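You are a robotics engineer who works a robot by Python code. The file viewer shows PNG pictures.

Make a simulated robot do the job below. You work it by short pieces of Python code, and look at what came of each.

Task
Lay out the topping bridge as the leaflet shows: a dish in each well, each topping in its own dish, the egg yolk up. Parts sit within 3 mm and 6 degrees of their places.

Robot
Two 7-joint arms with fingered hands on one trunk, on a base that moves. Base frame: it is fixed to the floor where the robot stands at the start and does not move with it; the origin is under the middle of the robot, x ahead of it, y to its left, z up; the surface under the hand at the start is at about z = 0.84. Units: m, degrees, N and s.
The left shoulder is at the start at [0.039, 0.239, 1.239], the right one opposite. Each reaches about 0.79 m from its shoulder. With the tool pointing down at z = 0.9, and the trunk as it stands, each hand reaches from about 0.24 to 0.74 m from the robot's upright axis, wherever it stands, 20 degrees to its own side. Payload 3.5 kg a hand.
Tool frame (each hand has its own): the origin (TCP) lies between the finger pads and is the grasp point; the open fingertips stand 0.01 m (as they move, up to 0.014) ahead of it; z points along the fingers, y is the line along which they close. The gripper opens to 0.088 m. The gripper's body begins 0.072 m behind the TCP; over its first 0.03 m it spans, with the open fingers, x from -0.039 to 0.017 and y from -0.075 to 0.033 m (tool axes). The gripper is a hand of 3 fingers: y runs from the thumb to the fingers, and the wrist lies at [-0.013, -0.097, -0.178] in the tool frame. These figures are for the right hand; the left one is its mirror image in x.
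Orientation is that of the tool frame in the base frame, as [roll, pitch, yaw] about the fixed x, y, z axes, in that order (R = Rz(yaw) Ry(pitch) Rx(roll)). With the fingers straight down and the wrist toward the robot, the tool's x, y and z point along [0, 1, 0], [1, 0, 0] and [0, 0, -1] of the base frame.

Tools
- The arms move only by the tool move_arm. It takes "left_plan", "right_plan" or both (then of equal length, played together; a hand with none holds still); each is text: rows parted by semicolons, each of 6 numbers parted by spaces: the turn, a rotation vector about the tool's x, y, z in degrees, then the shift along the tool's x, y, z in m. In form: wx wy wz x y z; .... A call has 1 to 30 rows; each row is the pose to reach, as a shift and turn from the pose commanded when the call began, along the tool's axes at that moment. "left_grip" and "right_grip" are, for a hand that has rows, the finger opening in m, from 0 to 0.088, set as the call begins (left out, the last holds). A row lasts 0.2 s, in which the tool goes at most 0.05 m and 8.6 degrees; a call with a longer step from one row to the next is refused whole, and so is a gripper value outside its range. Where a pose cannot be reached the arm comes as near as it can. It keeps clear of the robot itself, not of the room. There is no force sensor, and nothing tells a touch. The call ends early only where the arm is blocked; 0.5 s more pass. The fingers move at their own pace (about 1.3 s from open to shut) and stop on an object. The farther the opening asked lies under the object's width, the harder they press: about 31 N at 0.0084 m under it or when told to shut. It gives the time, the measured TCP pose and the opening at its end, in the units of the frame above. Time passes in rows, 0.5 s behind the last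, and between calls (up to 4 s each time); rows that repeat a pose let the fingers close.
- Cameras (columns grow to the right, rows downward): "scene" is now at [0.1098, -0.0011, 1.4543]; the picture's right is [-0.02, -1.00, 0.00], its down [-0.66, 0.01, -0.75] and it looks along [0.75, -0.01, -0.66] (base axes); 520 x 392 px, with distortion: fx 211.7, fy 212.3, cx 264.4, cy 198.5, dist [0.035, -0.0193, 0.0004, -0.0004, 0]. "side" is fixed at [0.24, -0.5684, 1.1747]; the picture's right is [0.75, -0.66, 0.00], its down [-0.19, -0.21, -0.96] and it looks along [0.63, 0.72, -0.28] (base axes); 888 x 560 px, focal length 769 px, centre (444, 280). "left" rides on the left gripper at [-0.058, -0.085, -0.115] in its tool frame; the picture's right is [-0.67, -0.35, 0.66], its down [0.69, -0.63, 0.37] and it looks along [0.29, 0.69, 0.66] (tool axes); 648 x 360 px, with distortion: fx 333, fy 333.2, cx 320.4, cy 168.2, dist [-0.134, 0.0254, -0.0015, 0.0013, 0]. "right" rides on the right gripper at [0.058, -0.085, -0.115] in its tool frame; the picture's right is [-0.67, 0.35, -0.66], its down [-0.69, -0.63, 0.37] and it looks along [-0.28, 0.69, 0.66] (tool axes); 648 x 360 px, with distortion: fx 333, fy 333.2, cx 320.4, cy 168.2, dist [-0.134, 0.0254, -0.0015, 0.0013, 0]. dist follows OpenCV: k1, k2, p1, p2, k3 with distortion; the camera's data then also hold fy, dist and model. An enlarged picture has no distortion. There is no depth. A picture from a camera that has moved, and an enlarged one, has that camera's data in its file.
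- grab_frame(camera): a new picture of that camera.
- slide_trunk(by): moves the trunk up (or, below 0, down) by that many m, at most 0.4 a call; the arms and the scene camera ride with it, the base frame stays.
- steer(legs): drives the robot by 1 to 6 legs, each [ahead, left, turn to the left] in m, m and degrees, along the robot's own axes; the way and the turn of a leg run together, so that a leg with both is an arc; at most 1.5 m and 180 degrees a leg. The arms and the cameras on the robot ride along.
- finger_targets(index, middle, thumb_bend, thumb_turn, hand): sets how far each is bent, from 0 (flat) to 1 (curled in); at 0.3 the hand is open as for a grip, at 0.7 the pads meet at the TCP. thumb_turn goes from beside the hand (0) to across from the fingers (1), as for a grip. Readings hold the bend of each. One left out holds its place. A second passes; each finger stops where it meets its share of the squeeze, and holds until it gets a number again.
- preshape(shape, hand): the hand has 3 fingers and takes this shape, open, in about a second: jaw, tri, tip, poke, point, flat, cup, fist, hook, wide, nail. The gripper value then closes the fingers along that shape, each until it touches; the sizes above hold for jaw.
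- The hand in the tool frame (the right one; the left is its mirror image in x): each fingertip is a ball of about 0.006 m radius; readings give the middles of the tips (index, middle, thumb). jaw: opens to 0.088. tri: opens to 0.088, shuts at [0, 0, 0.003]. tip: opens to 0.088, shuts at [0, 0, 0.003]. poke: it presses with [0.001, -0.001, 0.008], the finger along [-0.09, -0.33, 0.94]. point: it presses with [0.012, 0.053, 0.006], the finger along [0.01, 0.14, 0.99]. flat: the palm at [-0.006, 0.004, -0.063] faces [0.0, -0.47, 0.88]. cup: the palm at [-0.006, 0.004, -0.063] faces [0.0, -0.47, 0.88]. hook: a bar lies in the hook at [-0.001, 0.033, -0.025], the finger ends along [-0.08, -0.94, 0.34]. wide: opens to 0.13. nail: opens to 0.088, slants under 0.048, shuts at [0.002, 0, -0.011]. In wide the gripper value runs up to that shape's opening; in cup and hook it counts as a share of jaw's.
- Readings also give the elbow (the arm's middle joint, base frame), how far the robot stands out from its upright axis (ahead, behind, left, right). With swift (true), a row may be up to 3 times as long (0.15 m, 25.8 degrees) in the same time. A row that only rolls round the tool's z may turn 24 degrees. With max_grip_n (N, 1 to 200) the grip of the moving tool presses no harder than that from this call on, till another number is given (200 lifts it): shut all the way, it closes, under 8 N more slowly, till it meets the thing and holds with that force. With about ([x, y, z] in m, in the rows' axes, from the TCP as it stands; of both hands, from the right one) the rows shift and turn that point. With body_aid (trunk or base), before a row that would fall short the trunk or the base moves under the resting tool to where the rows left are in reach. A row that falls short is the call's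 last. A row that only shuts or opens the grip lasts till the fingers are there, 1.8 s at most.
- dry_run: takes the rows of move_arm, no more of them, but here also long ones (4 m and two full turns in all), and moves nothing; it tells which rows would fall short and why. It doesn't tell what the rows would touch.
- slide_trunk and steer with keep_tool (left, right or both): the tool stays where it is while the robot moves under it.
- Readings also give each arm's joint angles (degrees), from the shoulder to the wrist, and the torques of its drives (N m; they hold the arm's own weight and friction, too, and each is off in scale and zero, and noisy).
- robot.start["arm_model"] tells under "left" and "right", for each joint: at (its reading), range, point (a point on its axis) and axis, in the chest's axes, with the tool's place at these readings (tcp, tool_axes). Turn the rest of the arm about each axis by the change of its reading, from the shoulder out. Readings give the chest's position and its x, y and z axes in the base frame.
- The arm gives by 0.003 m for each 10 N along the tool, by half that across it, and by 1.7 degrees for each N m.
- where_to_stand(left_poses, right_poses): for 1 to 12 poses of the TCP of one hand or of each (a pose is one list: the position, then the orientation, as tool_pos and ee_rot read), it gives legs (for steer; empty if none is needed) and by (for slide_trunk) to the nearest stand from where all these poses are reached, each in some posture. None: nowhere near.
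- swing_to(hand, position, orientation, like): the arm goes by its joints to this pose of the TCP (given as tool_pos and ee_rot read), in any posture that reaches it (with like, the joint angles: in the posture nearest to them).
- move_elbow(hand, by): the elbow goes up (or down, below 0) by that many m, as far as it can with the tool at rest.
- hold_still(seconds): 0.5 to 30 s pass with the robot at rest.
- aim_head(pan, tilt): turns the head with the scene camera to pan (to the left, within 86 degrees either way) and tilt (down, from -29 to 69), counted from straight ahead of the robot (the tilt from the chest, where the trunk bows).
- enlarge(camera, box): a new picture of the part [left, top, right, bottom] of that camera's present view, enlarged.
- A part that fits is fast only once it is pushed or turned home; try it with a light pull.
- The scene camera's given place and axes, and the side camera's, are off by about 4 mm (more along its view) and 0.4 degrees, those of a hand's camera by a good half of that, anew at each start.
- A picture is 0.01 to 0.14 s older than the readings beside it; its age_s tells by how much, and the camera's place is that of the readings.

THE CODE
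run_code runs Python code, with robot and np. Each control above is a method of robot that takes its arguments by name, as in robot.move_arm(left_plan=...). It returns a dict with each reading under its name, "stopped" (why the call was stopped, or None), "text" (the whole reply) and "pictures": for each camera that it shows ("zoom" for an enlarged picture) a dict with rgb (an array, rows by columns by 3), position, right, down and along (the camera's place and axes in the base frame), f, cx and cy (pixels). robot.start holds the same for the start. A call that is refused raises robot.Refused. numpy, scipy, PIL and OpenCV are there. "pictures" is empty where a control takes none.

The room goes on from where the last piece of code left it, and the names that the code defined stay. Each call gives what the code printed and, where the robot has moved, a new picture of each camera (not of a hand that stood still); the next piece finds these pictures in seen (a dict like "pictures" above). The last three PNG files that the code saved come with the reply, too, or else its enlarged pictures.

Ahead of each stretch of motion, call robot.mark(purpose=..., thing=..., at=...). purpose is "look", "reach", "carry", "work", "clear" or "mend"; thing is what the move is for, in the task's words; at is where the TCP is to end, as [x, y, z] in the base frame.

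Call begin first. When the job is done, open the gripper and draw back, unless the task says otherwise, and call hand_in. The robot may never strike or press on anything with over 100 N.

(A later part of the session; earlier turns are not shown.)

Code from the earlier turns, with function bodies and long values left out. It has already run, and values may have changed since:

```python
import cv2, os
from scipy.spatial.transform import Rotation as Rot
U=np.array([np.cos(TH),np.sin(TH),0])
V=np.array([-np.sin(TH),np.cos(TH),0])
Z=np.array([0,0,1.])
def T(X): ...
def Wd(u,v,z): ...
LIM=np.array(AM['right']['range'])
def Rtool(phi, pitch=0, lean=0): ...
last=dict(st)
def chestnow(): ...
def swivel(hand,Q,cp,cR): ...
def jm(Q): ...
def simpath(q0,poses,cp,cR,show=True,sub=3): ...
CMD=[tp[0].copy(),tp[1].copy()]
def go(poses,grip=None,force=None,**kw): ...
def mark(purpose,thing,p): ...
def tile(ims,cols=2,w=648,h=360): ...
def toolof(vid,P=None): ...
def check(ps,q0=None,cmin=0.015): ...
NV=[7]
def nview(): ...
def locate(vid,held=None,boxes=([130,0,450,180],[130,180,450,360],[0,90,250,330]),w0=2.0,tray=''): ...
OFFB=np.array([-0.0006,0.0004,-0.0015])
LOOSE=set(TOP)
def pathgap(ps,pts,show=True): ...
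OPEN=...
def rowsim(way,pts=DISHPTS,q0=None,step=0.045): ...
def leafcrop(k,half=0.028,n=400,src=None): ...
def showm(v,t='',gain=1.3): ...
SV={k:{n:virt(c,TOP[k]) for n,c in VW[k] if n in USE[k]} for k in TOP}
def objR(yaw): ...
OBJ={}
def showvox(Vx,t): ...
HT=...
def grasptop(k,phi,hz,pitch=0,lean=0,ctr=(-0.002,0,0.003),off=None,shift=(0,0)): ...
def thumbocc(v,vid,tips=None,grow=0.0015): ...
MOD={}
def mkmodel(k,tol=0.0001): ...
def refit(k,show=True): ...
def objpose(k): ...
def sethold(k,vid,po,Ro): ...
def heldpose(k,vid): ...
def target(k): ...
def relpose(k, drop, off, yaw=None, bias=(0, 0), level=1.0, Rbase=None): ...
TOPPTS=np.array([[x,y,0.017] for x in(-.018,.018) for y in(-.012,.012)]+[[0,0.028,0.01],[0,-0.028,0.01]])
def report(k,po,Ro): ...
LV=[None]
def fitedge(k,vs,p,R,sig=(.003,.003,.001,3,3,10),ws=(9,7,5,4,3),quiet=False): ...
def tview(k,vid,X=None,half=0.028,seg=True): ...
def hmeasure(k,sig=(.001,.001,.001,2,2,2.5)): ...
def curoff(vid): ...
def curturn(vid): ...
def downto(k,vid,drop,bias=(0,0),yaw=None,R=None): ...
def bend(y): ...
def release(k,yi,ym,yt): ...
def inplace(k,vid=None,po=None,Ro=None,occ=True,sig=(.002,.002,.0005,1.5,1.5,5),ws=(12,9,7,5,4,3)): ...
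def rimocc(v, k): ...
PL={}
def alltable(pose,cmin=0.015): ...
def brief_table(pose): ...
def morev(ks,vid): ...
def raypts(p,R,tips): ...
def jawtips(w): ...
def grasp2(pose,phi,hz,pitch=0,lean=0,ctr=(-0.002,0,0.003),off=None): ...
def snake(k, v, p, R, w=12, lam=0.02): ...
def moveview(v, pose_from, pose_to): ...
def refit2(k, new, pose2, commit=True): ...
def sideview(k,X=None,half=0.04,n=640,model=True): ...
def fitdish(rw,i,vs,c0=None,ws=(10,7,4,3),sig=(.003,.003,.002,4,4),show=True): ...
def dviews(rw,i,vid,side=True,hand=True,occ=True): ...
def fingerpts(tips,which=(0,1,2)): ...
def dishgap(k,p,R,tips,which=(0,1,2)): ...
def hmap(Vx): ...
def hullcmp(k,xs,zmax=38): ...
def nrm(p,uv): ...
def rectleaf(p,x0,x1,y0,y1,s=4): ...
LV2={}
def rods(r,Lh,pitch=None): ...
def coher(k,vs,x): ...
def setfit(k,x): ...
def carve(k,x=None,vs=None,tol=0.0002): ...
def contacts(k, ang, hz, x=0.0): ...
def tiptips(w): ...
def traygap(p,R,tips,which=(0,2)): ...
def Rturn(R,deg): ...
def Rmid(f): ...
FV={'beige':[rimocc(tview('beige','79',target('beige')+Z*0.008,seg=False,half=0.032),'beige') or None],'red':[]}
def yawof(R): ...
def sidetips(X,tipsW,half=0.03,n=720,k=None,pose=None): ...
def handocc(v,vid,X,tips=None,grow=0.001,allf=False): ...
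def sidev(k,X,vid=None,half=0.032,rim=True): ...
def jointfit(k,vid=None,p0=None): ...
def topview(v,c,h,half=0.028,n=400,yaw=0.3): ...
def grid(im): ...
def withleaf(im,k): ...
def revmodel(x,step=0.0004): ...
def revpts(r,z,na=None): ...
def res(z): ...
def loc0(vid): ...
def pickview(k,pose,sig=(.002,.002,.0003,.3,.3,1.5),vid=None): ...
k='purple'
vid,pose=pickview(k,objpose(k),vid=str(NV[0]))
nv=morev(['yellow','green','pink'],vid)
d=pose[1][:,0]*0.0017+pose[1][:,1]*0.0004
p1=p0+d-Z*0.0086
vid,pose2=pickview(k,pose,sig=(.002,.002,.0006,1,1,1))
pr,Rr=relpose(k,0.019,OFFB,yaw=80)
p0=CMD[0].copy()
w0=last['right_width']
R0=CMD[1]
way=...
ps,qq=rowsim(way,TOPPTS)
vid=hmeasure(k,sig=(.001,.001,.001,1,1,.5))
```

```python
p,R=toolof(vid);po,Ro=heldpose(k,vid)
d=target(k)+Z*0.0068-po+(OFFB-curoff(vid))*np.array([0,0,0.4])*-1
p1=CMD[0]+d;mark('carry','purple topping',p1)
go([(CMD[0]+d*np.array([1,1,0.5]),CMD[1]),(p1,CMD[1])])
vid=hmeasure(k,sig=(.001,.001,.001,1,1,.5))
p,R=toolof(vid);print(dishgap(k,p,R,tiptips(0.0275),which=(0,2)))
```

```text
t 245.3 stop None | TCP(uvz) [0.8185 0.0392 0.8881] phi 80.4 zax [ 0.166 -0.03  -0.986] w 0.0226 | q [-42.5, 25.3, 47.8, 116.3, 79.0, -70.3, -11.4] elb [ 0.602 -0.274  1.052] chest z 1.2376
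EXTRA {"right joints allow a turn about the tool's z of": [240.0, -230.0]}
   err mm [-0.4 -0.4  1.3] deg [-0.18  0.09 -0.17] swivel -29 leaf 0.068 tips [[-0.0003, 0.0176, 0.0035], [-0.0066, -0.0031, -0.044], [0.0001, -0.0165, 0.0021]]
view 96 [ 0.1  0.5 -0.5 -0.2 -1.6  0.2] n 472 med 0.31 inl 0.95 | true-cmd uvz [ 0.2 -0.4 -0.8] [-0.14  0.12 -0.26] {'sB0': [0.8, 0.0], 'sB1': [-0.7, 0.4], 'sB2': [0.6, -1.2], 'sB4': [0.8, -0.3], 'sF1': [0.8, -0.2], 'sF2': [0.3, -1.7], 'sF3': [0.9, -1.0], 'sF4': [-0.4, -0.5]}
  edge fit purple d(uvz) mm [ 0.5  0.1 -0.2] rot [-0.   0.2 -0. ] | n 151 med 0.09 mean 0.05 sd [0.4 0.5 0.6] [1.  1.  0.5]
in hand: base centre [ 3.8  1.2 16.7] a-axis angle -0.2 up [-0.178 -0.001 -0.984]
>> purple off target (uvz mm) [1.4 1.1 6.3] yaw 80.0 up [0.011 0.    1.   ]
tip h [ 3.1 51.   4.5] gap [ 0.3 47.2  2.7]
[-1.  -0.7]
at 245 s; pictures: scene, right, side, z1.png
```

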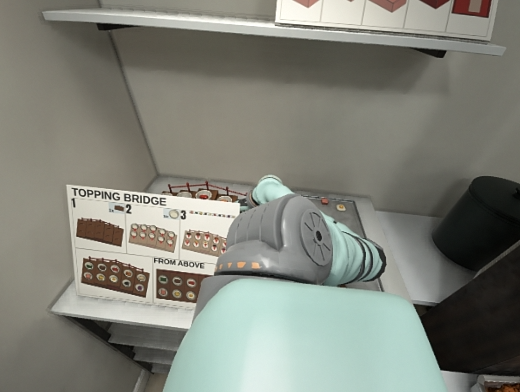

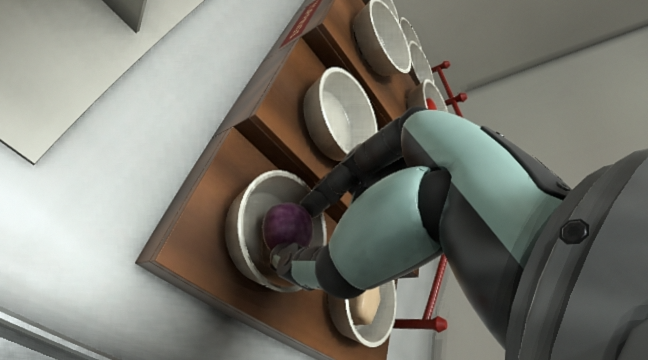

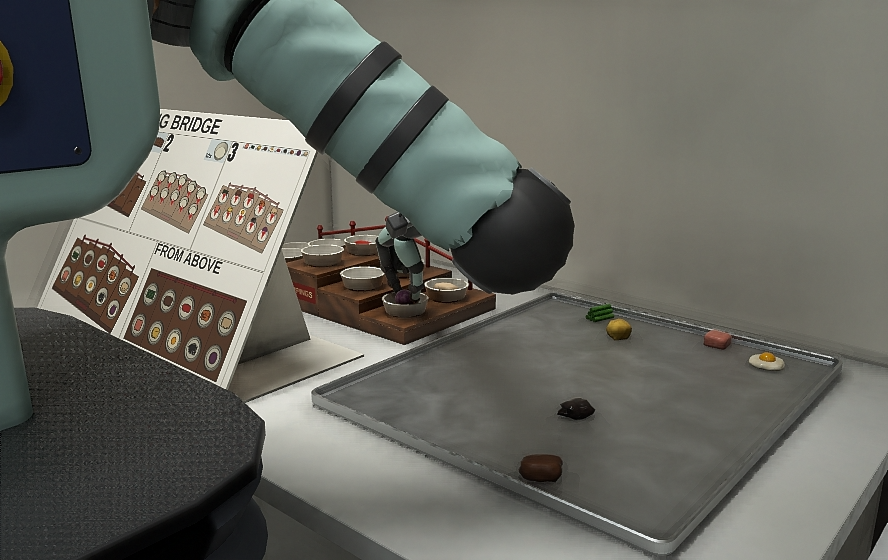

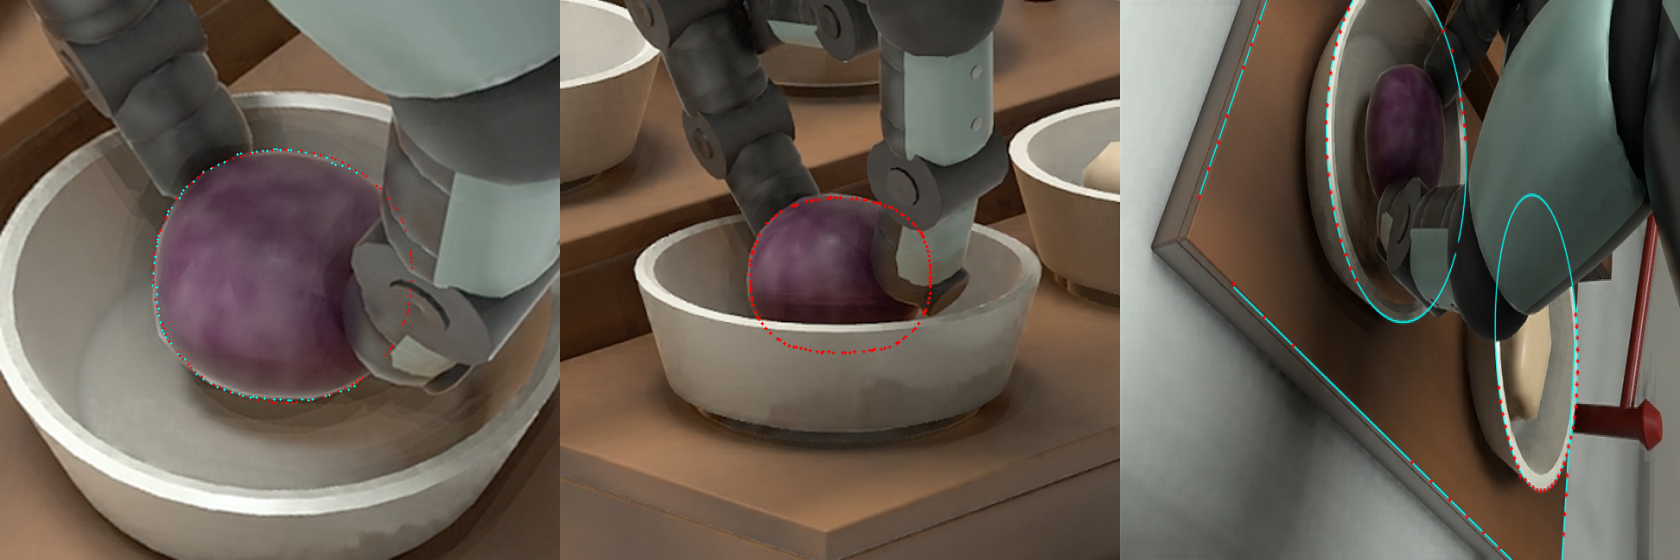

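```python
p1=CMD[0]-U*0.0009-V*0.0009+Z*0.0003;go([(p1,CMD[1])])
mark('clear','purple topping',p1);go([tuple(CMD)],grip=0.0275)
PL[k]=(target(k),objR(80))
vid,vh,vs_=jointfit(k)
```

```text
t 245.7 stop None | TCP(uvz) [0.8185 0.0384 0.8868] phi 80.4 zax [ 0.166 -0.03  -0.986] w 0.0226 | q [-42.4, 25.2, 47.7, 116.3, 78.9, -70.3, -11.4] elb [ 0.602 -0.272  1.051] chest z 1.2376
EXTRA {"right joints allow a turn about the tool's z of": [240.0, -230.0]}
   err mm [ 0.4 -0.3 -0.3] deg [-0.18  0.09 -0.17] swivel -29 leaf 0.068 tips [[-0.0003, 0.0176, 0.0035], [-0.0066, -0.0031, -0.044], [0.0001, -0.0165, 0.0021]]
t 246.8 stop None | TCP(uvz) [0.8185 0.0384 0.8869] phi 80.4 zax [ 0.166 -0.03  -0.986] w 0.0278 | q [-42.4, 25.2, 47.7, 116.3, 78.9, -70.3, -11.4] elb [ 0.602 -0.272  1.051] chest z 1.2376
EXTRA {"right joints allow a turn about the tool's z of": [240.0, -230.0]}
   err mm [ 0.4 -0.3 -0.2] deg [-0.18  0.09 -0.17] swivel -29 leaf 0.068 tips [[0.0002, 0.0187, 0.0033], [-0.0071, -0.0047, -0.0409], [-0.0002, -0.0202, 0.0018]]
view 97 [ 0.1  0.4 -0.5 -0.3 -1.3 -0. ] n 461 med 0.3 inl 0.96 | true-cmd uvz [ 0.7  0.6 -1.5] [-0.14  0.1  -0.2 ] {'sB0': [0.9, -0.0], 'sB1': [-0.7, 0.4], 'sB2': [0.6, -1.2], 'sB4': [0.8, -0.3], 'sF1': [0.8, -0.2], 'sF2': [0.3, -1.8], 'sF3': [0.9, -1.0], 'sF4': [-0.5, -0.4]}
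  edge fit purple d(uvz) mm [-0.2 -0.2 -0.1] rot [0.  0.4 0.3] | n 142 med 0.14 mean 0.05 sd [0.3 0.3 0.4] [1.4 1.4 4.7]
>> purple off target (uvz mm) [-0.3 -0.3 -0.1] yaw 80.1 up [ 0.006 -0.     1.   ]
tip h [2.7 4.4] gap [-0.4 -0.3]
[[19.1, -2.1, 19.8], [-19.8, -2.3, 21.4]]
  edge fit purple d(uvz) mm [ 0.7  0.6 -1. ] rot [0.2 0.5 0.3] | n 200 med 0.12 mean 0.01 sd [0.2 0.3 0.3] [1.4 1.4 3.8]
>> purple off target (uvz mm) [-0.3 -0.3 -0.1] yaw 80.3 up [ 0.014 -0.003  1.   ]
at 247 s; pictures: scene, right, side, z1.png
```

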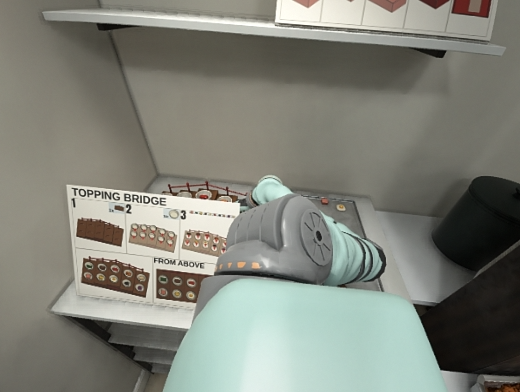

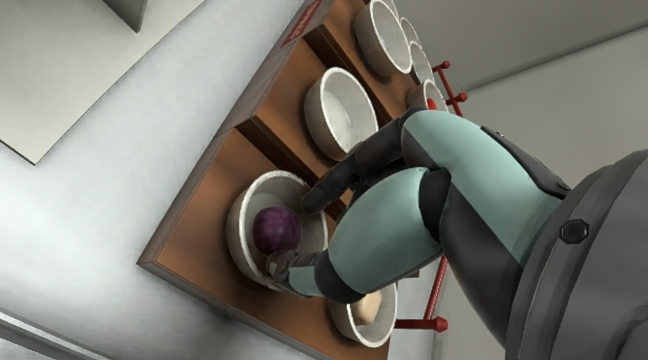

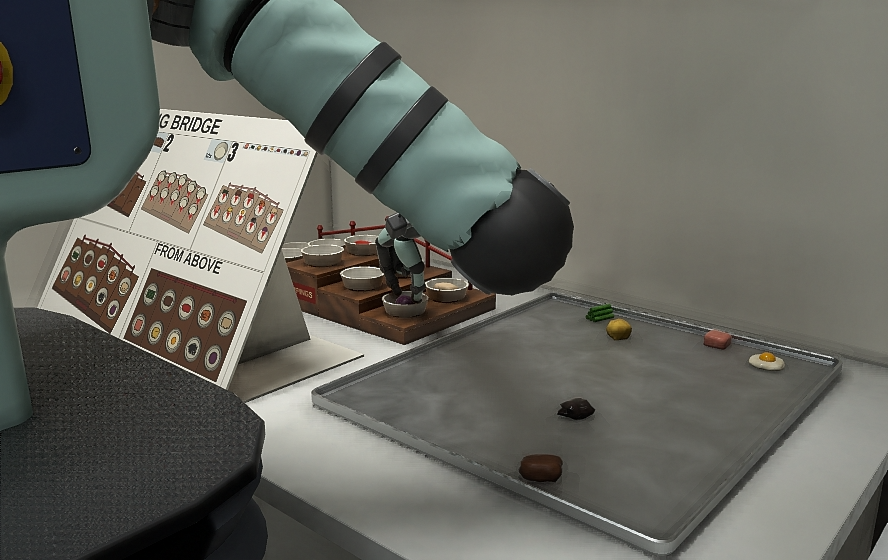

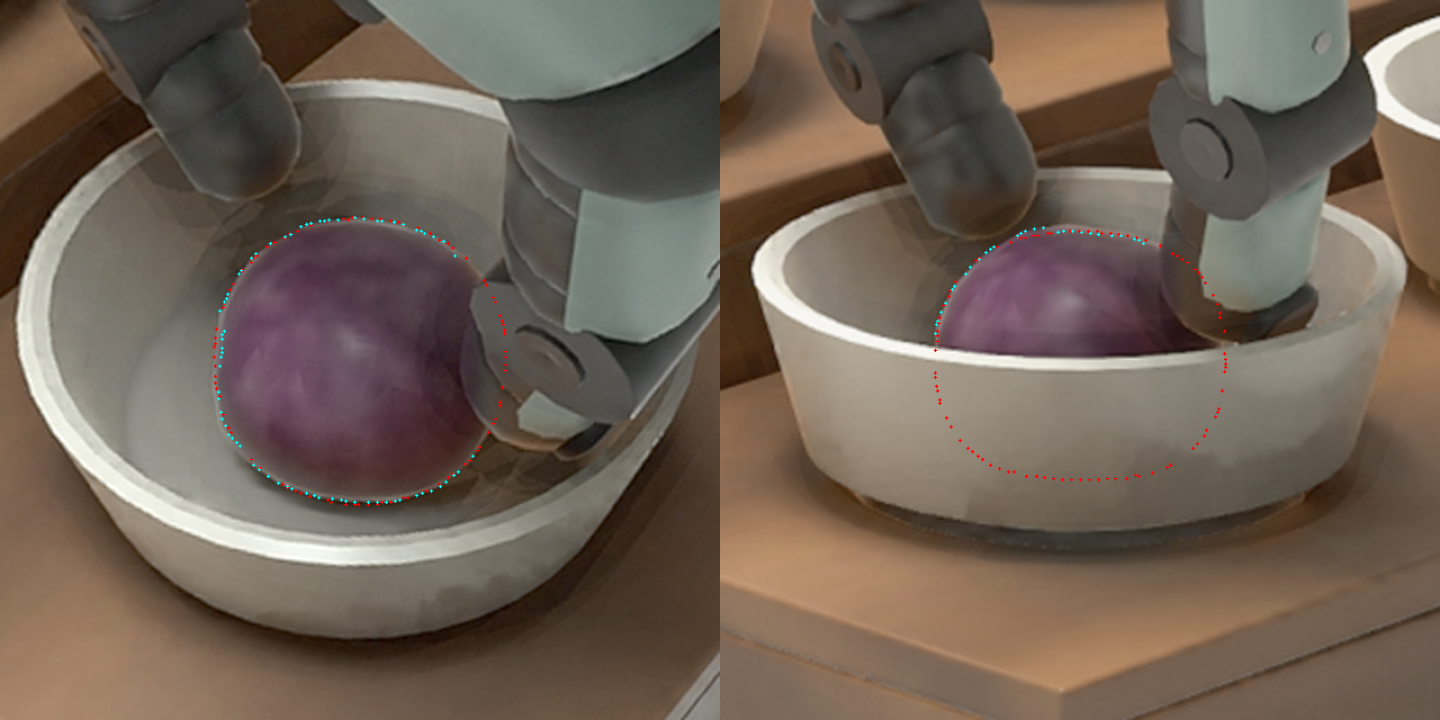

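```python
FV[k]=[vh,vs_];k='black'
if k not in MOD: mkmodel(k)
from scipy.spatial import ConvexHull
def hullc(k,ang,hz,x=0.0):
    # ball against the convex hull of the model
    H=HULL.setdefault((k,len(MOD[k])),None)
    if H is None:
        h=ConvexHull(MOD[k]);P=MOD[k][h.simplices];w=np.random.default_rng(0).dirichlet([1,1,1],60);ar=np.linalg.norm(np.cross(P[:,1]-P[:,0],P[:,2]-P[:,0]),axis=1)/2
        H=np.concatenate([np.random.default_rng(i).dirichlet([1,1,1],int(a/4e-8)+1)@p for i,(p,a) in enumerate(zip(P,ar))]);HULL[k,len(MOD[k])]=H
    MOD['_']=H;return tuple(float(a) for a in contacts('_',ang,hz,x))
HULL={}
for ang in range(0,180,15):
    print(ang,'|'.join('%s %s'%(hullc(k,ang,hz),hullc(k,ang+180,hz)) for hz in(0.010,0.013)))
def topimg(k):
    M=MOD[k];im=np.zeros((400,400,3),np.uint8)
    for q in M[np.argsort(M[:,2])]:
        c=cv2.applyColorMap(np.uint8([[q[2]/0.021*255]]),cv2.COLORMAP_JET)[0,0][::-1];cv2.circle(im,(int(199.5-q[1]/0.056*400),int(199.5-q[0]/0.056*400)),2,tuple(int(a) for a in c),-1)
    return im
tile([topimg(k),leafcrop(k),LV2[k]['rgb']]+[showm(v,n) for n,v in SV[k].items()],5,380,380).save('z1.png')
cp,cR=chestnow()
for phi in(62,90,120,150,180,210,228,242,256):
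  for lean in(-12,0,12):
    p,R=grasptop(k,phi,0.011,0,lean,ctr=(0,0,0.003));a=brief_table((p,R))
    p2_,R2_=grasp2((target(k)+Z*0.008,None),phi-61.4,0.011,0,lean,ctr=(0,0,0.003));print(phi,lean,'pick',a,'\n        place',brief_table((p2_,R2_)))
```

```text
0 (18.9, 12.0, 0.0) (17.8, 0.0, -3.0)|(18.0, 21.0, 4.0) (17.8, 0.0, -3.0)
15 (19.1, 8.0, 0.0) (18.6, 0.0, -14.0)|(18.0, 26.0, 0.0) (18.6, 0.0, -14.0)
30 (19.3, 4.0, -8.0) (20.6, 2.0, -22.0)|(18.4, 25.0, -10.0) (20.5, 6.0, -14.0)
45 (20.7, 3.0, -12.0) (22.7, 10.0, -7.0)|(20.1, 22.0, -12.0) (21.6, 25.0, -2.0)
60 (21.6, 13.0, -8.0) (22.1, 13.0, 14.0)|(20.5, 25.0, 0.0) (20.6, 32.0, 13.0)
75 (22.4, 27.0, -6.0) (20.9, 13.0, 11.0)|(20.5, 31.0, -4.0) (19.6, 28.0, 9.0)
90 (22.9, 21.0, 4.0) (20.0, 11.0, 1.0)|(21.4, 28.0, -4.0) (19.0, 22.0, 0.0)
105 (21.6, 5.0, 11.0) (20.3, 12.0, -4.0)|(21.0, 13.0, 5.0) (19.2, 22.0, -3.0)
120 (20.7, 0.0, 2.0) (20.4, 16.0, 1.0)|(20.6, 5.0, 0.0) (19.3, 21.0, 0.0)
135 (20.6, -8.0, 8.0) (19.7, 13.0, 7.0)|(20.8, 0.0, 6.0) (18.9, 17.0, 4.0)
150 (19.1, -2.0, 13.0) (19.4, 10.0, 0.0)|(19.2, 0.0, 15.0) (18.7, 15.0, -1.0)
165 (18.1, 0.0, 9.0) (19.3, 11.0, 5.0)|(18.1, 0.0, 9.0) (18.6, 16.0, 6.0)
62 -12 pick -44:r158 j6 -24:r147 j7 -17:r150 j7 q4=110 
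        place -44:l-14 j23 -39:l-14 j24 -24:l-14 j28 -17:l-14 j28 0:l-14 j29 0:l-14 j29 20:l-14 j25 27:l-14 j23 33:l-14 j22 44:l-14 j19 q4=116
62 0 pick -44:r153 j13 -34:r145 j13 -24:r146 j12 -19:r150 j8 q4=103 
        place -46:l-14 j23 -37:l-14 j23 -26:l-14 j23 -14:l-14 j24 -4:l-14 j24 7:l-14 j24 9:l-14 j24 31:l-14 j18 48:l-14 j9 q4=120
62 12 pick -43:r155 j20 -33:r150 j19 -23:r153 j11 -13:r162 j5 q4=93 
        place -45:l-11 j20 -34:l-11 j20 -28:l-11 j20 -19:l-11 j21 -8:l-11 j21 27:l-11 j10 40:l-11 j3 q4=123
90 -12 pick -44:r152 j15 -36:r147 j15 -24:r147 j12 -11:r159 j3 q4=100 
        place -45:l-14 j22 -35:l-14 j22 -24:l-14 j22 -15:l-14 j23 -2:l-14 j23 14:l-14 j22 26:l-14 j18 38:l-14 j12 44:l-14 j7 q4=120
90 0 pick -44:r164 j22 -35:r157 j20 -29:r157 j16 -15:r170 j6 q4=93 
        place -39:l1 j22 -35:l1 j22 -24:l1 j22 -13:l1 j23 -5:l1 j22 4:l1 j18 14:l1 j13 23:l1 j9 33:l1 j3 q4=120
90 12 pick -45:r170 j18 -33:r164 j19 -24:r167 j14 -11:p172 j6 -9:p169 j4 q4=85 
        place -45:l20 j23 -35:l20 j23 -25:l20 j24 -16:l20 j23 -7:l20 j19 4:l20 j13 13:l20 j9 25:l20 j3 q4=118
120 -12 pick -46:r166 j14 -37:r159 j21 -26:r160 j14 -19:r167 j9 -8:p167 j3 q4=91 
        place -45:l8 j22 -33:l8 j22 -23:l8 j23 -14:l8 j23 -6:l8 j21 4:l8 j16 25:l8 j5 q4=122
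120 0 pick -43:r171 j4 -35:r166 j19 -24:r170 j14 -16:r180 j8 -5:p173 j3 q4=88 
        place -49:l33 j27 -33:l37 j27 -24:l38 j27 -15:l39 j23 -7:l39 j19 6:l39 j12 9:l39 j11 24:l39 j3 q4=117
120 12 pick -34:l177 j4 -24:l179 j16 -13:l181 j9 -5:l182 j5 0:p182 j3 q4=82 
        place -34:l62 j33 -20:l62 j25 -14:l62 j22 -4:l62 j17 6:l62 j11 14:l62 j7 21:l62 j4 q4=110
150 -12 pick -32:r171 j5 -25:r174 j14 -16:l180 j9 -8:p180 j5 q4=86 
        place -46:l45 j29 -37:l47 j29 -21:l50 j26 -14:l51 j22 -3:l51 j17 6:l51 j12 12:l51 j9 23:l51 j3 q4=108
150 0 pick -24:l179 j10 -15:l180 j10 -5:l182 j4 q4=87 
        place -46:l68 j37 -35:l73 j36 -20:l78 j27 -14:l78 j24 -6:l78 j20 6:l78 j14 12:l78 j10 25:l78 j3 q4=105
150 12 pick -20:b170 j5 -15:b170 j12 -5:b170 j7 0:b170 j4 q4=85 
        place -44:l91 j43 -33:l97 j37 -25:l97 j33 -15:l97 j27 -4:l97 j22 4:l97 j18 13:l97 j14 28:l97 j7 q4=95
180 -12 pick -17:l180 j7 -5:l182 j5 0:b182 j3 q4=86 
        place -41:l80 j40 -34:l83 j36 -28:l85 j33 -17:l89 j27 -6:l93 j21 3:l96 j16 14:l98 j10 23:l100 j6 q4=102
180 0 pick -14:l180 j10 -5:l182 j6 1:b182 j3 q4=91 
        place -44:l89 j46 -33:l96 j40 -24:l100 j35 -14:l106 j30 -5:l110 j26 10:l111 j18 15:l111 j16 20:l111 j14 q4=92
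180 12 pick -12:l180 j5 -3:l181 j6 1:b182 j4 q4=94 
        place -45:l69 j40 -34:l82 j38 -25:l91 j36 -14:l100 j31 -4:l107 j26 10:b113 j17 15:b113 j14 19:b113 j10 q4=81
210 -12 pick -11:l181 j4 -4:l182 j6 q4=92 
        place -43:l86 j40 -33:l92 j39 -27:l92 j37 -19:l92 j34 -2:l92 j27 5:l92 j23 15:l92 j17 q4=89
210 0 pick -11:l181 j4 -5:l181 j6 q4=100 
        place -45:l58 j29 -35:l70 j32 -25:l80 j30 -14:l89 j27 -6:l94 j24 7:l94 j17 17:l94 j11 26:l94 j4 q4=80
210 12 pick -5:l163 j7 1:l163 j3 q4=105 
        place -45:l31 j13 -35:l42 j24 -24:l51 j23 -14:l59 j20 -4:l67 j16 2:l72 j13 13:l80 j6 20:l84 j3 q4=69
228 -12 pick -9:l181 j4 -5:l181 j7 0:l182 j4 q4=98 
        place -47:l59 j22 -36:l73 j29 -24:l85 j27 -13:l87 j24 -2:l87 j20 8:l87 j14 15:l87 j10 21:l87 j6 q4=81
228 0 pick -10:l168 j5 -5:l168 j5 0:l168 j3 q4=106 
        place -44:l40 j11 -36:l49 j23 -25:l58 j23 -15:l67 j21 -6:l74 j18 0:l78 j16 16:l88 j8 22:l88 j4 q4=74
228 12 pick -10:l136 j5 -3:l136 j5 0:l135 j3 q4=112 
        place -34:l21 j8 -23:l31 j16 -14:l38 j15 -6:l45 j13 3:l54 j10 13:l62 j5 19:l66 j3 q4=66
242 -12 pick -9:l180 j4 -6:l180 j7 q4=103 
        place -44:l47 j9 -33:l60 j21 -24:l67 j21 -15:l75 j20 -3:l84 j16 0:l87 j15 15:l87 j7 22:l87 j3 q4=76
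242 0 pick -12:l148 j5 -5:l148 j5 q4=111 
        place -34:l35 j10 -25:l43 j17 -15:l51 j17 -4:l60 j15 8:l72 j10 20:l81 j5 24:l84 j3 q4=71
242 12 pick -16:l120 j6 -10:l120 j7 q4=118 
        place -24:l17 j9 -14:l26 j12 -6:l33 j11 5:l44 j9 9:l49 j7 21:l59 j3 q4=65
256 -12 pick -12:l159 j3 -6:l159 j6 q4=108 
        place -34:l42 j9 -23:l52 j15 -14:l59 j15 -5:l67 j13 5:l75 j10 17:l84 j4 21:l87 j3 q4=72
256 0 pick -19:l133 j5 -19:l133 j5 -5:l133 j4 q4=116 
        place -24:l30 j10 -15:l39 j14 -4:l49 j13 2:l55 j12 16:l67 j7 24:l75 j3 q4=70
256 12 pick -35:l113 j4 -26:l113 j11 -14:l113 j8 -4:l113 j3 q4=123 
        place -15:l17 j8 -6:l26 j10 2:l35 j10 12:l45 j8 24:l57 j4 q4=66
at 247 s; pictures: z1.png
```

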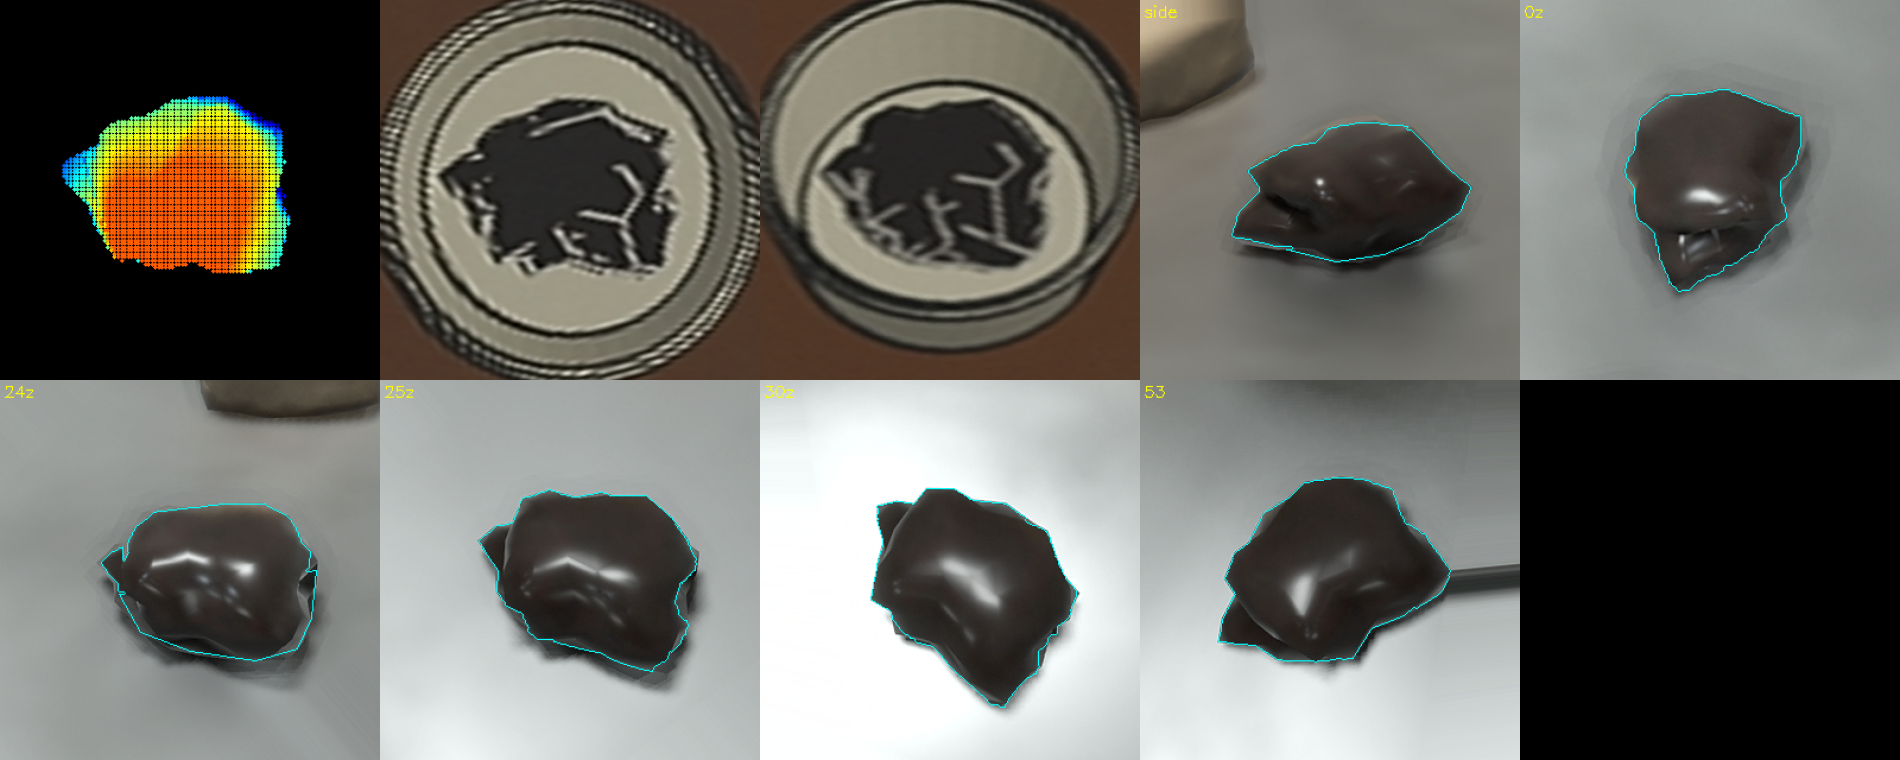

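```python
k='black';cp,cR=chestnow()
def rotz(d): return Rot.from_euler('z',d,degrees=True).as_matrix()
def Rlerp(a,b,f): return Rtool(*[x+(y-x)*f for x,y in zip(a,b)])
A0=(80.4,0,-10)
for phi,lean in((228,-12),(235,-12),(235,-18),(235,-5)):
    A1=(phi,0,lean);pg,Rg=grasptop(k,phi,0.011,0,lean,ctr=(0,0,0.003))
    way=[tuple(CMD),(CMD[0]+Z*0.022,CMD[1]),(Wd(0.812,-0.01,0.93),Rlerp(A0,A1,0.15)),(Wd(0.785,-0.12,0.935),Rlerp(A0,A1,0.52)),(Wd(0.752,-0.235,0.915),Rlerp(A0,A1,0.9)),(pg+Z*0.035,Rg),(pg+Z*0.018,Rg)]
    ps,qq=rowsim(way,OPEN);print(phi,lean,jm(qq).round(0),swivel('right',qq,cp,cR).round(0));check(ps)
    q2=simpath(qq[-1],[(pg+Z*0.008,Rg),(pg,Rg)],cp,cR,show=False);print(q2[-1].round(0),jm(q2))
print(LIM)
```

```text
20 rows q [ -60.   25.   50.  101.  137. -162. -125.] sw -8 leaf [60, 76, 99, 118, 109, 101, 97, 97, 104, 115, 130, 148, 167, 183, 183, 183, 183, 183, 182, 181] {} gap 0.027
228 -12 [22. 19. 15. 13. 12. 10.  9.  7.  6.  5.  3.  2.  2.  2.  2.  2.  2.  2.  2.  2.] [-27. -24. -21. -19. -18. -16. -14. -12. -10.  -7.  -5.  -3.  -3.  -3.  -3.  -3.  -4.  -4.  -5.  -8.]
20 rows; pred q [ -60.   25.   50.  101.  137. -162. -125.] sw -8 jm 2 {'leaf': 0.06, 'table': 0.031} every row is in reach
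[ -57.   24.   50.   98.  133. -162. -127.] [2. 2.]
21 rows q [ -60.   25.   49.  103.  134. -162. -130.] sw -7 leaf [60, 75, 98, 117, 110, 102, 97, 96, 100, 110, 123, 140, 158, 177, 183, 183, 183, 183, 183, 182, 182] {} gap 0.027
235 -12 [22. 19. 16. 14. 12. 11.  9.  8.  7.  5.  4.  3.  2.  2.  2.  2.  2.  2.  2.  2.  2.] [-28. -24. -21. -19. -18. -16. -14. -12. -10.  -8.  -6.  -4.  -2.  -2.  -2.  -3.  -3.  -4.  -4.  -5.  -7.]
21 rows; pred q [ -60.   25.   49.  103.  134. -162. -130.] sw -7 jm 2 {'leaf': 0.06, 'table': 0.031} every row is in reach
[ -57.   23.   49.  101.  129. -162. -132.] [2. 2.]
21 rows q [ -60.   27.   49.   98.  139. -162. -134.] sw -6 leaf [60, 74, 96, 115, 110, 102, 97, 96, 101, 110, 123, 140, 159, 178, 183, 183, 183, 183, 183, 182, 182] {} gap 0.027
235 -18 [22. 19. 16. 14. 12. 11. 10.  8.  7.  6.  4.  3.  2.  2.  2.  2.  2.  2.  2.  2.  2.] [-28. -24. -22. -20. -18. -17. -15. -13. -11.  -9.  -7.  -5.  -3.  -2.  -2.  -2.  -2.  -3.  -3.  -3.  -6.]
21 rows; pred q [ -60.   27.   49.   98.  139. -162. -134.] sw -6 jm 2 {'leaf': 0.06, 'table': 0.031} every row is in reach
[ -57.   26.   49.   96.  135. -162. -136.] [2. 2.]
21 rows q [ -60.   23.   49.  108.  128. -162. -125.] sw -9 leaf [60, 76, 99, 118, 110, 102, 97, 96, 100, 109, 122, 139, 156, 176, 183, 183, 181, 175, 170, 164, 167] {} gap 0.027
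235 -5 [22. 19. 16. 14. 12. 11.  9.  8.  7.  5.  4.  2.  2.  2.  2.  2.  2.  2.  2.  2.  2.] [-28. -24. -21. -19. -17. -16. -13. -11.  -9.  -7.  -4.  -2.  -1.  -2.  -2.  -3.  -3.  -4.  -5.  -6.  -9.]
21 rows; pred q [ -60.   23.   49.  108.  128. -162. -125.] sw -9 jm 2 {'leaf': 0.06, 'table': 0.031} every row is in reach
[ -56.   21.   49.  106.  123. -162. -127.] [2. 2.]
[[ -66.  170.]
 [ -23.  147.]
 [-147.  147.]
 [   2.  144.]
 [-164.  164.]
 [-164.  164.]
 [-172.  172.]]
at 247 s; pictures: scene, side
```

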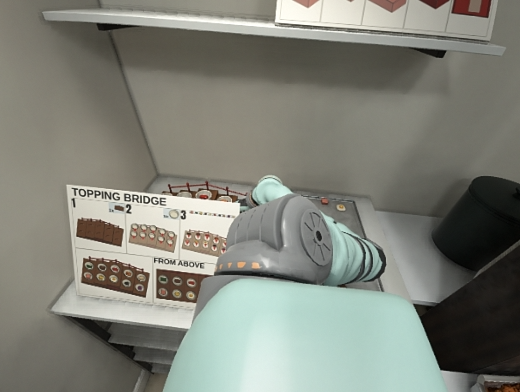

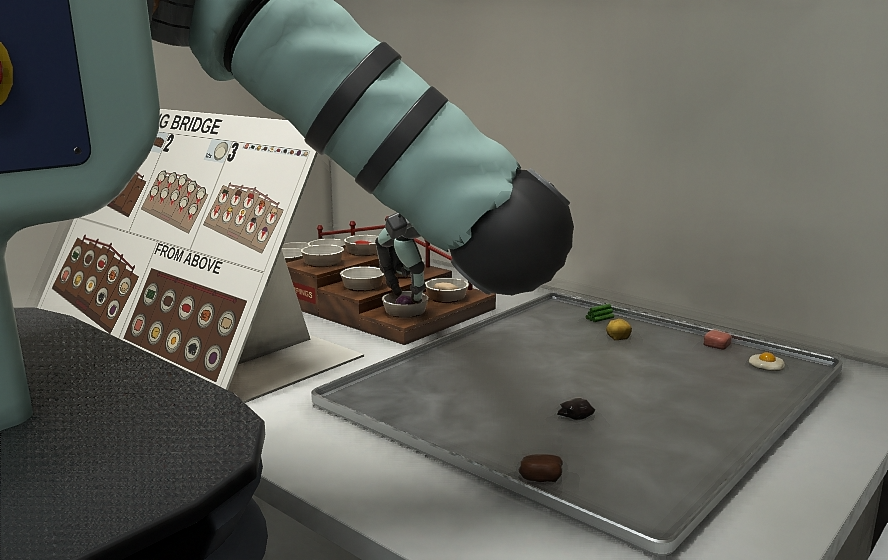

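```python
A1=(233,-3.5,-12);pg,Rg=grasptop(k,A1[0],0.011,A1[1],A1[2],ctr=(0,-0.0004,0.003))
mark('clear','purple topping',CMD[0]+Z*0.02)
go([(CMD[0]+Z*0.006,CMD[1]),(CMD[0]+Z*0.02,CMD[1])])
vid=nview();ob=loc0(vid)
for kk in('purple','beige'):
    v=tview(kk,vid,target(kk)+Z*0.008,seg=False,half=0.032);rimocc(v,kk);thumbocc(v,vid);FV[kk].append(v)
pj,Rj,ims=fitedge('purple',[FV['purple'][-1],sidev('purple',target('purple')+Z*0.008,vid)],*PL['purple'],sig=(.002,.002,.001,1,1,1));report('purple',pj,Rj)
way=[tuple(CMD),(Wd(0.812,-0.01,0.93),Rlerp(A0,A1,0.15)),(Wd(0.785,-0.12,0.935),Rlerp(A0,A1,0.52)),(Wd(0.752,-0.235,0.915),Rlerp(A0,A1,0.9)),(pg+Z*0.035,Rg),(pg+Z*0.018,Rg)]
ps,qq=rowsim(way,OPEN);print(jm(qq).round(0));assert check(ps)
mark('reach','black topping',pg);go(ps,grip=0.034,force=3)
vid,pose=pickview(k,objpose(k))
nv=morev(['black','brown','yellow','egg','pink'],vid)
```

```text
t 247.6 stop None | TCP(uvz) [0.8188 0.0387 0.9065] phi 80.4 zax [ 0.166 -0.03  -0.986] w 0.0283 | q [-44.3, 26.9, 49.0, 118.8, 80.6, -71.6, -8.3] elb [ 0.607 -0.278  1.06 ] chest z 1.2376
EXTRA {"right joints allow a turn about the tool's z of": [240.0, -240.0]}
   err mm [ 0.7  0.  -0.6] deg [-0.18  0.09 -0.17] swivel -27 leaf 0.062 tips [[-0.0002, 0.0204, 0.0035], [-0.0073, -0.003, -0.039], [-0.0002, -0.0202, 0.0018]]
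view 98 [-0.5 -0.8  0.7 -0.8 -1.2  0.6] n 584 med 0.3 inl 0.95 | true-cmd uvz [-0.8  0.2 -2.6] [-0.16  0.06 -0.19] {'sB0': [0.8, -0.1], 'sB1': [-0.8, 0.3], 'sB2': [0.6, -1.3], 'sB4': [0.9, -0.4], 'sF0': [-0.4, -0.3], 'sF1': [0.7, -0.1], 'sF2': [0.3, -1.7], 'sF3': [0.9, -1.1], 'sF4': [-0.4, -0.3]}
  edge fit purple d(uvz) mm [ 0.   0.2 -0.2] rot [ 0.2  0.1 -0. ] | n 245 med 0.11 mean 0.07 sd [0.2 0.2 0.2] [1. 1. 1.]
>> purple off target (uvz mm) [-0.3 -0.1 -0.3] yaw 80.0 up [ 0.008 -0.004  1.   ]
21 rows q [ -59.   22.   53.  104.  132. -162. -131.] sw -11 leaf [70, 87, 106, 116, 107, 99, 96, 96, 102, 112, 126, 142, 160, 180, 183, 183, 183, 183, 182, 182, 181] {} gap 0.027
[20. 17. 14. 12. 11. 10.  8.  7.  6.  5.  3.  2.  2.  2.  2.  2.  2.  2.  2.  2.  2.]
21 rows; pred q [ -59.   22.   53.  104.  132. -162. -131.] sw -11 jm 2 {'table': 0.028} every row is in reach
t 252.2 stop None | TCP(uvz) [ 0.7432 -0.2572  0.8754] phi -126.8 zax [-0.137  0.179 -0.974] w 0.0342 | q [-61.3, 23.4, 50.6, 103.4, 126.6, -152.0, -139.4] elb [ 0.569 -0.342  1.128] chest z 1.2392
EXTRA {"right joints allow a turn about the tool's z of": [190.0, -30.0]}
   err mm [-0.2  0.7 -1.1] deg [ 0.07 -0.54 -0.22] swivel -7 leaf 0.182 tips [[0.0, 0.0225, 0.0032], [-0.0073, -0.003, -0.039], [-0.0002, -0.0228, 0.0022]]
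view 99 no bridge in view; true-cmd [-0.5  0.7 -1.9]
  edge fit black d(uvz) mm [-1.6 -0.4  0. ] rot [-0.  -0.  -0.5] | n 83 med 0.32 mean 0.06 sd [0.3 0.2 0.3] [0.3 0.3 1.3]
tips in object frame [[-21.3, 1.6, 27.1], [23.4, -4.8, 30.9]] object in tool frame [ 2.2  2.2 19.5]
at 252 s; pictures: scene, right, side, z1.png, z2.png
```

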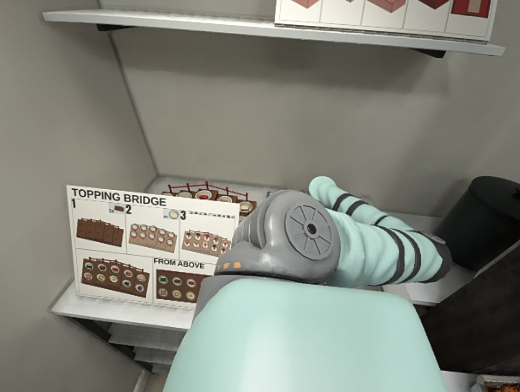

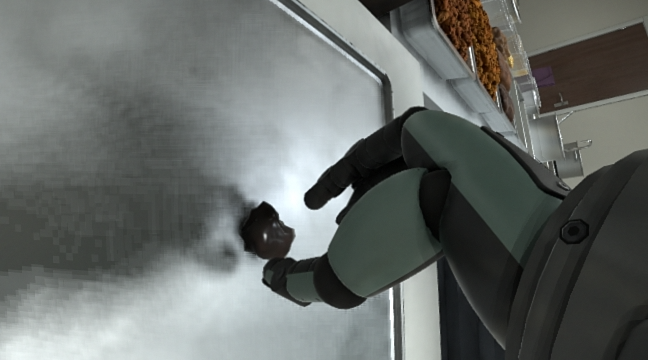

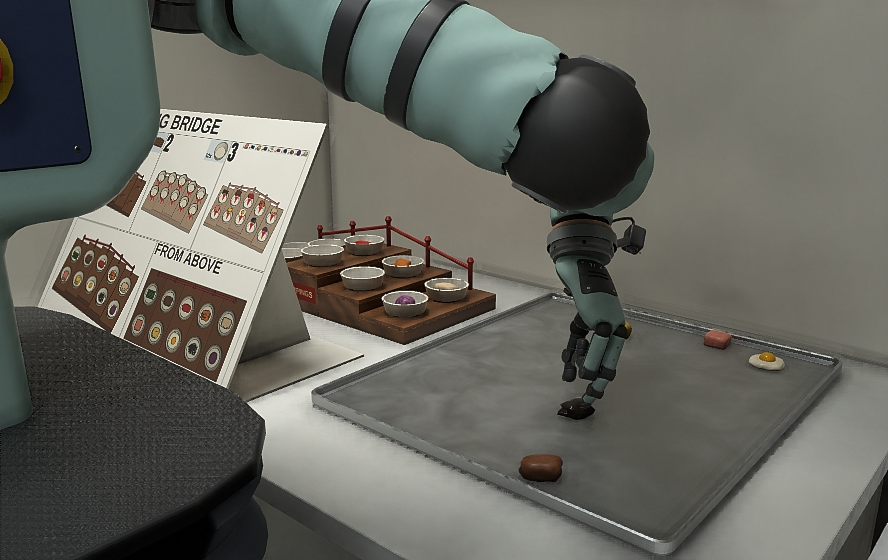

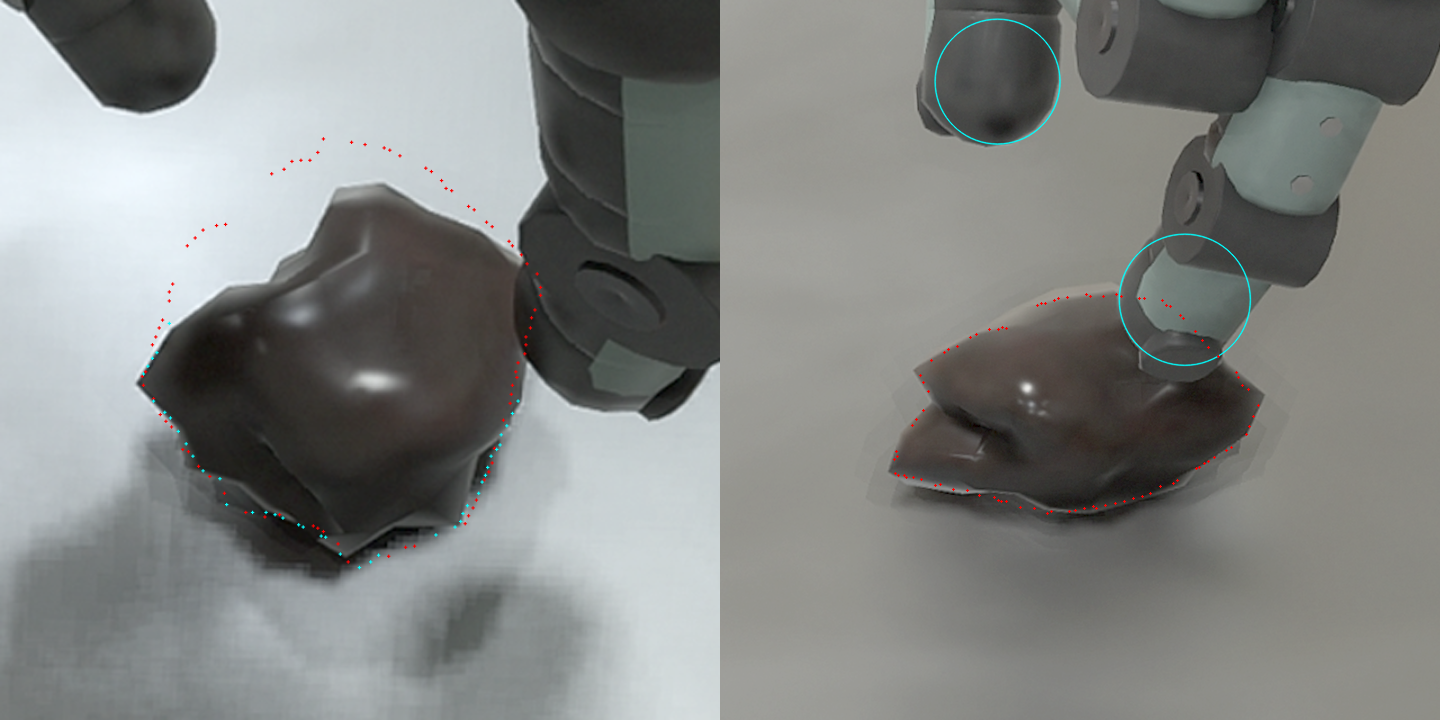

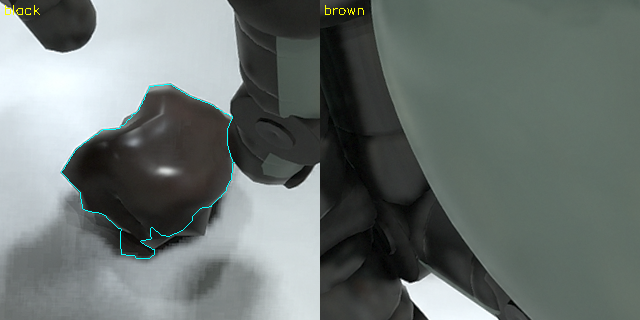

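```python
def setpoly(v,pts,sc):
    n=v['rgb'].shape[0];m=np.zeros((n*4,n*4),np.uint8);cv2.fillPoly(m,[np.round((np.array(pts,float)+.5)/sc*4-.5).astype(np.int32)],255);v['m']=cv2.resize(m,(n,n),interpolation=cv2.INTER_AREA)>110;return v
v=LV[0]
setpoly(v,[(137,383),(166,333),(207,297),(232,287),(270,281),(276,262),(308,245),(333,189),(383,183),(440,220),(478,232),(523,262),(530,320),(524,392),(502,447),(480,490),(464,525),(408,526),(347,558),(295,521),(245,502),(222,482),(182,458),(180,432)],2.25)
SV[k]['99']=v;print(OBJ[k][:3],HT[k]);HT[k]=0.0175
refit(k);HULL.clear()
for ang in range(120,211,10):
    print(ang,' | '.join('%s %s'%(hullc(k,ang,hz),hullc(k,ang+180,hz)) for hz in(0.009,0.011,0.013)))
tile([topimg(k),leafcrop(k),showm(v)],3,600,600).save('z1.png')
```

```text
[ 0.77068711 -0.15054664 61.69770204] 0.0165
black cost 24.2 [ 0.7422 -0.2564] yaw 61.7 {'side': [-0.1, 0.2], '0z': [-0.2, 0.3], '24z': [0.2, -0.1], '25z': [-0.1, -0.5], '30z': [-0.0, 0.1], '53': [-0.0, -0.3], '99': [0.1, -0.3]}
120 (20.7, 0.0, 3.0) (20.7, 16.0, 0.0) | (20.6, 5.0, 1.0) (20.1, 17.0, 1.0) | (20.4, 13.0, 0.0) (19.3, 22.0, 2.0)
130 (20.5, -6.0, 4.0) (20.3, 14.0, 9.0) | (20.8, 0.0, 1.0) (19.8, 15.0, 7.0) | (20.6, 13.0, 0.0) (19.1, 19.0, 5.0)
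140 (20.0, -8.0, 12.0) (19.7, 11.0, 5.0) | (20.4, 0.0, 14.0) (19.2, 12.0, 3.0) | (20.2, 13.0, 16.0) (18.7, 16.0, 2.0)
150 (19.0, 0.0, 14.0) (19.6, 9.0, 0.0) | (18.9, 6.0, 18.0) (19.2, 10.0, -1.0) | (18.6, 14.0, 21.0) (18.7, 16.0, -1.0)
160 (18.3, 4.0, 10.0) (19.7, 9.0, 3.0) | (17.9, 9.0, 11.0) (19.3, 10.0, 4.0) | (17.5, 17.0, 12.0) (18.9, 16.0, 4.0)
170 (17.8, 5.0, 4.0) (19.2, 10.0, 5.0) | (17.4, 10.0, 4.0) (18.8, 12.0, 6.0) | (17.0, 18.0, 5.0) (18.3, 18.0, 9.0)
180 (17.8, 3.0, -3.0) (19.0, 7.0, 1.0) | (17.5, 9.0, -5.0) (18.6, 14.0, 0.0) | (17.1, 18.0, -6.0) (17.9, 23.0, 3.0)
190 (18.2, 1.0, -11.0) (19.1, 3.0, 1.0) | (18.2, 7.0, -12.0) (18.8, 14.0, -1.0) | (17.6, 18.0, -12.0) (18.0, 26.0, -1.0)
200 (19.2, 0.0, -18.0) (18.9, 0.0, 0.0) | (19.2, 7.0, -19.0) (18.8, 11.0, -1.0) | (18.7, 18.0, -19.0) (18.0, 26.0, 0.0)
210 (20.7, 1.0, -22.0) (19.2, 0.0, -9.0) | (20.6, 7.0, -21.0) (19.1, 10.0, -10.0) | (20.2, 17.0, -21.0) (18.4, 23.0, -11.0)
at 252 s; pictures: z1.png
```

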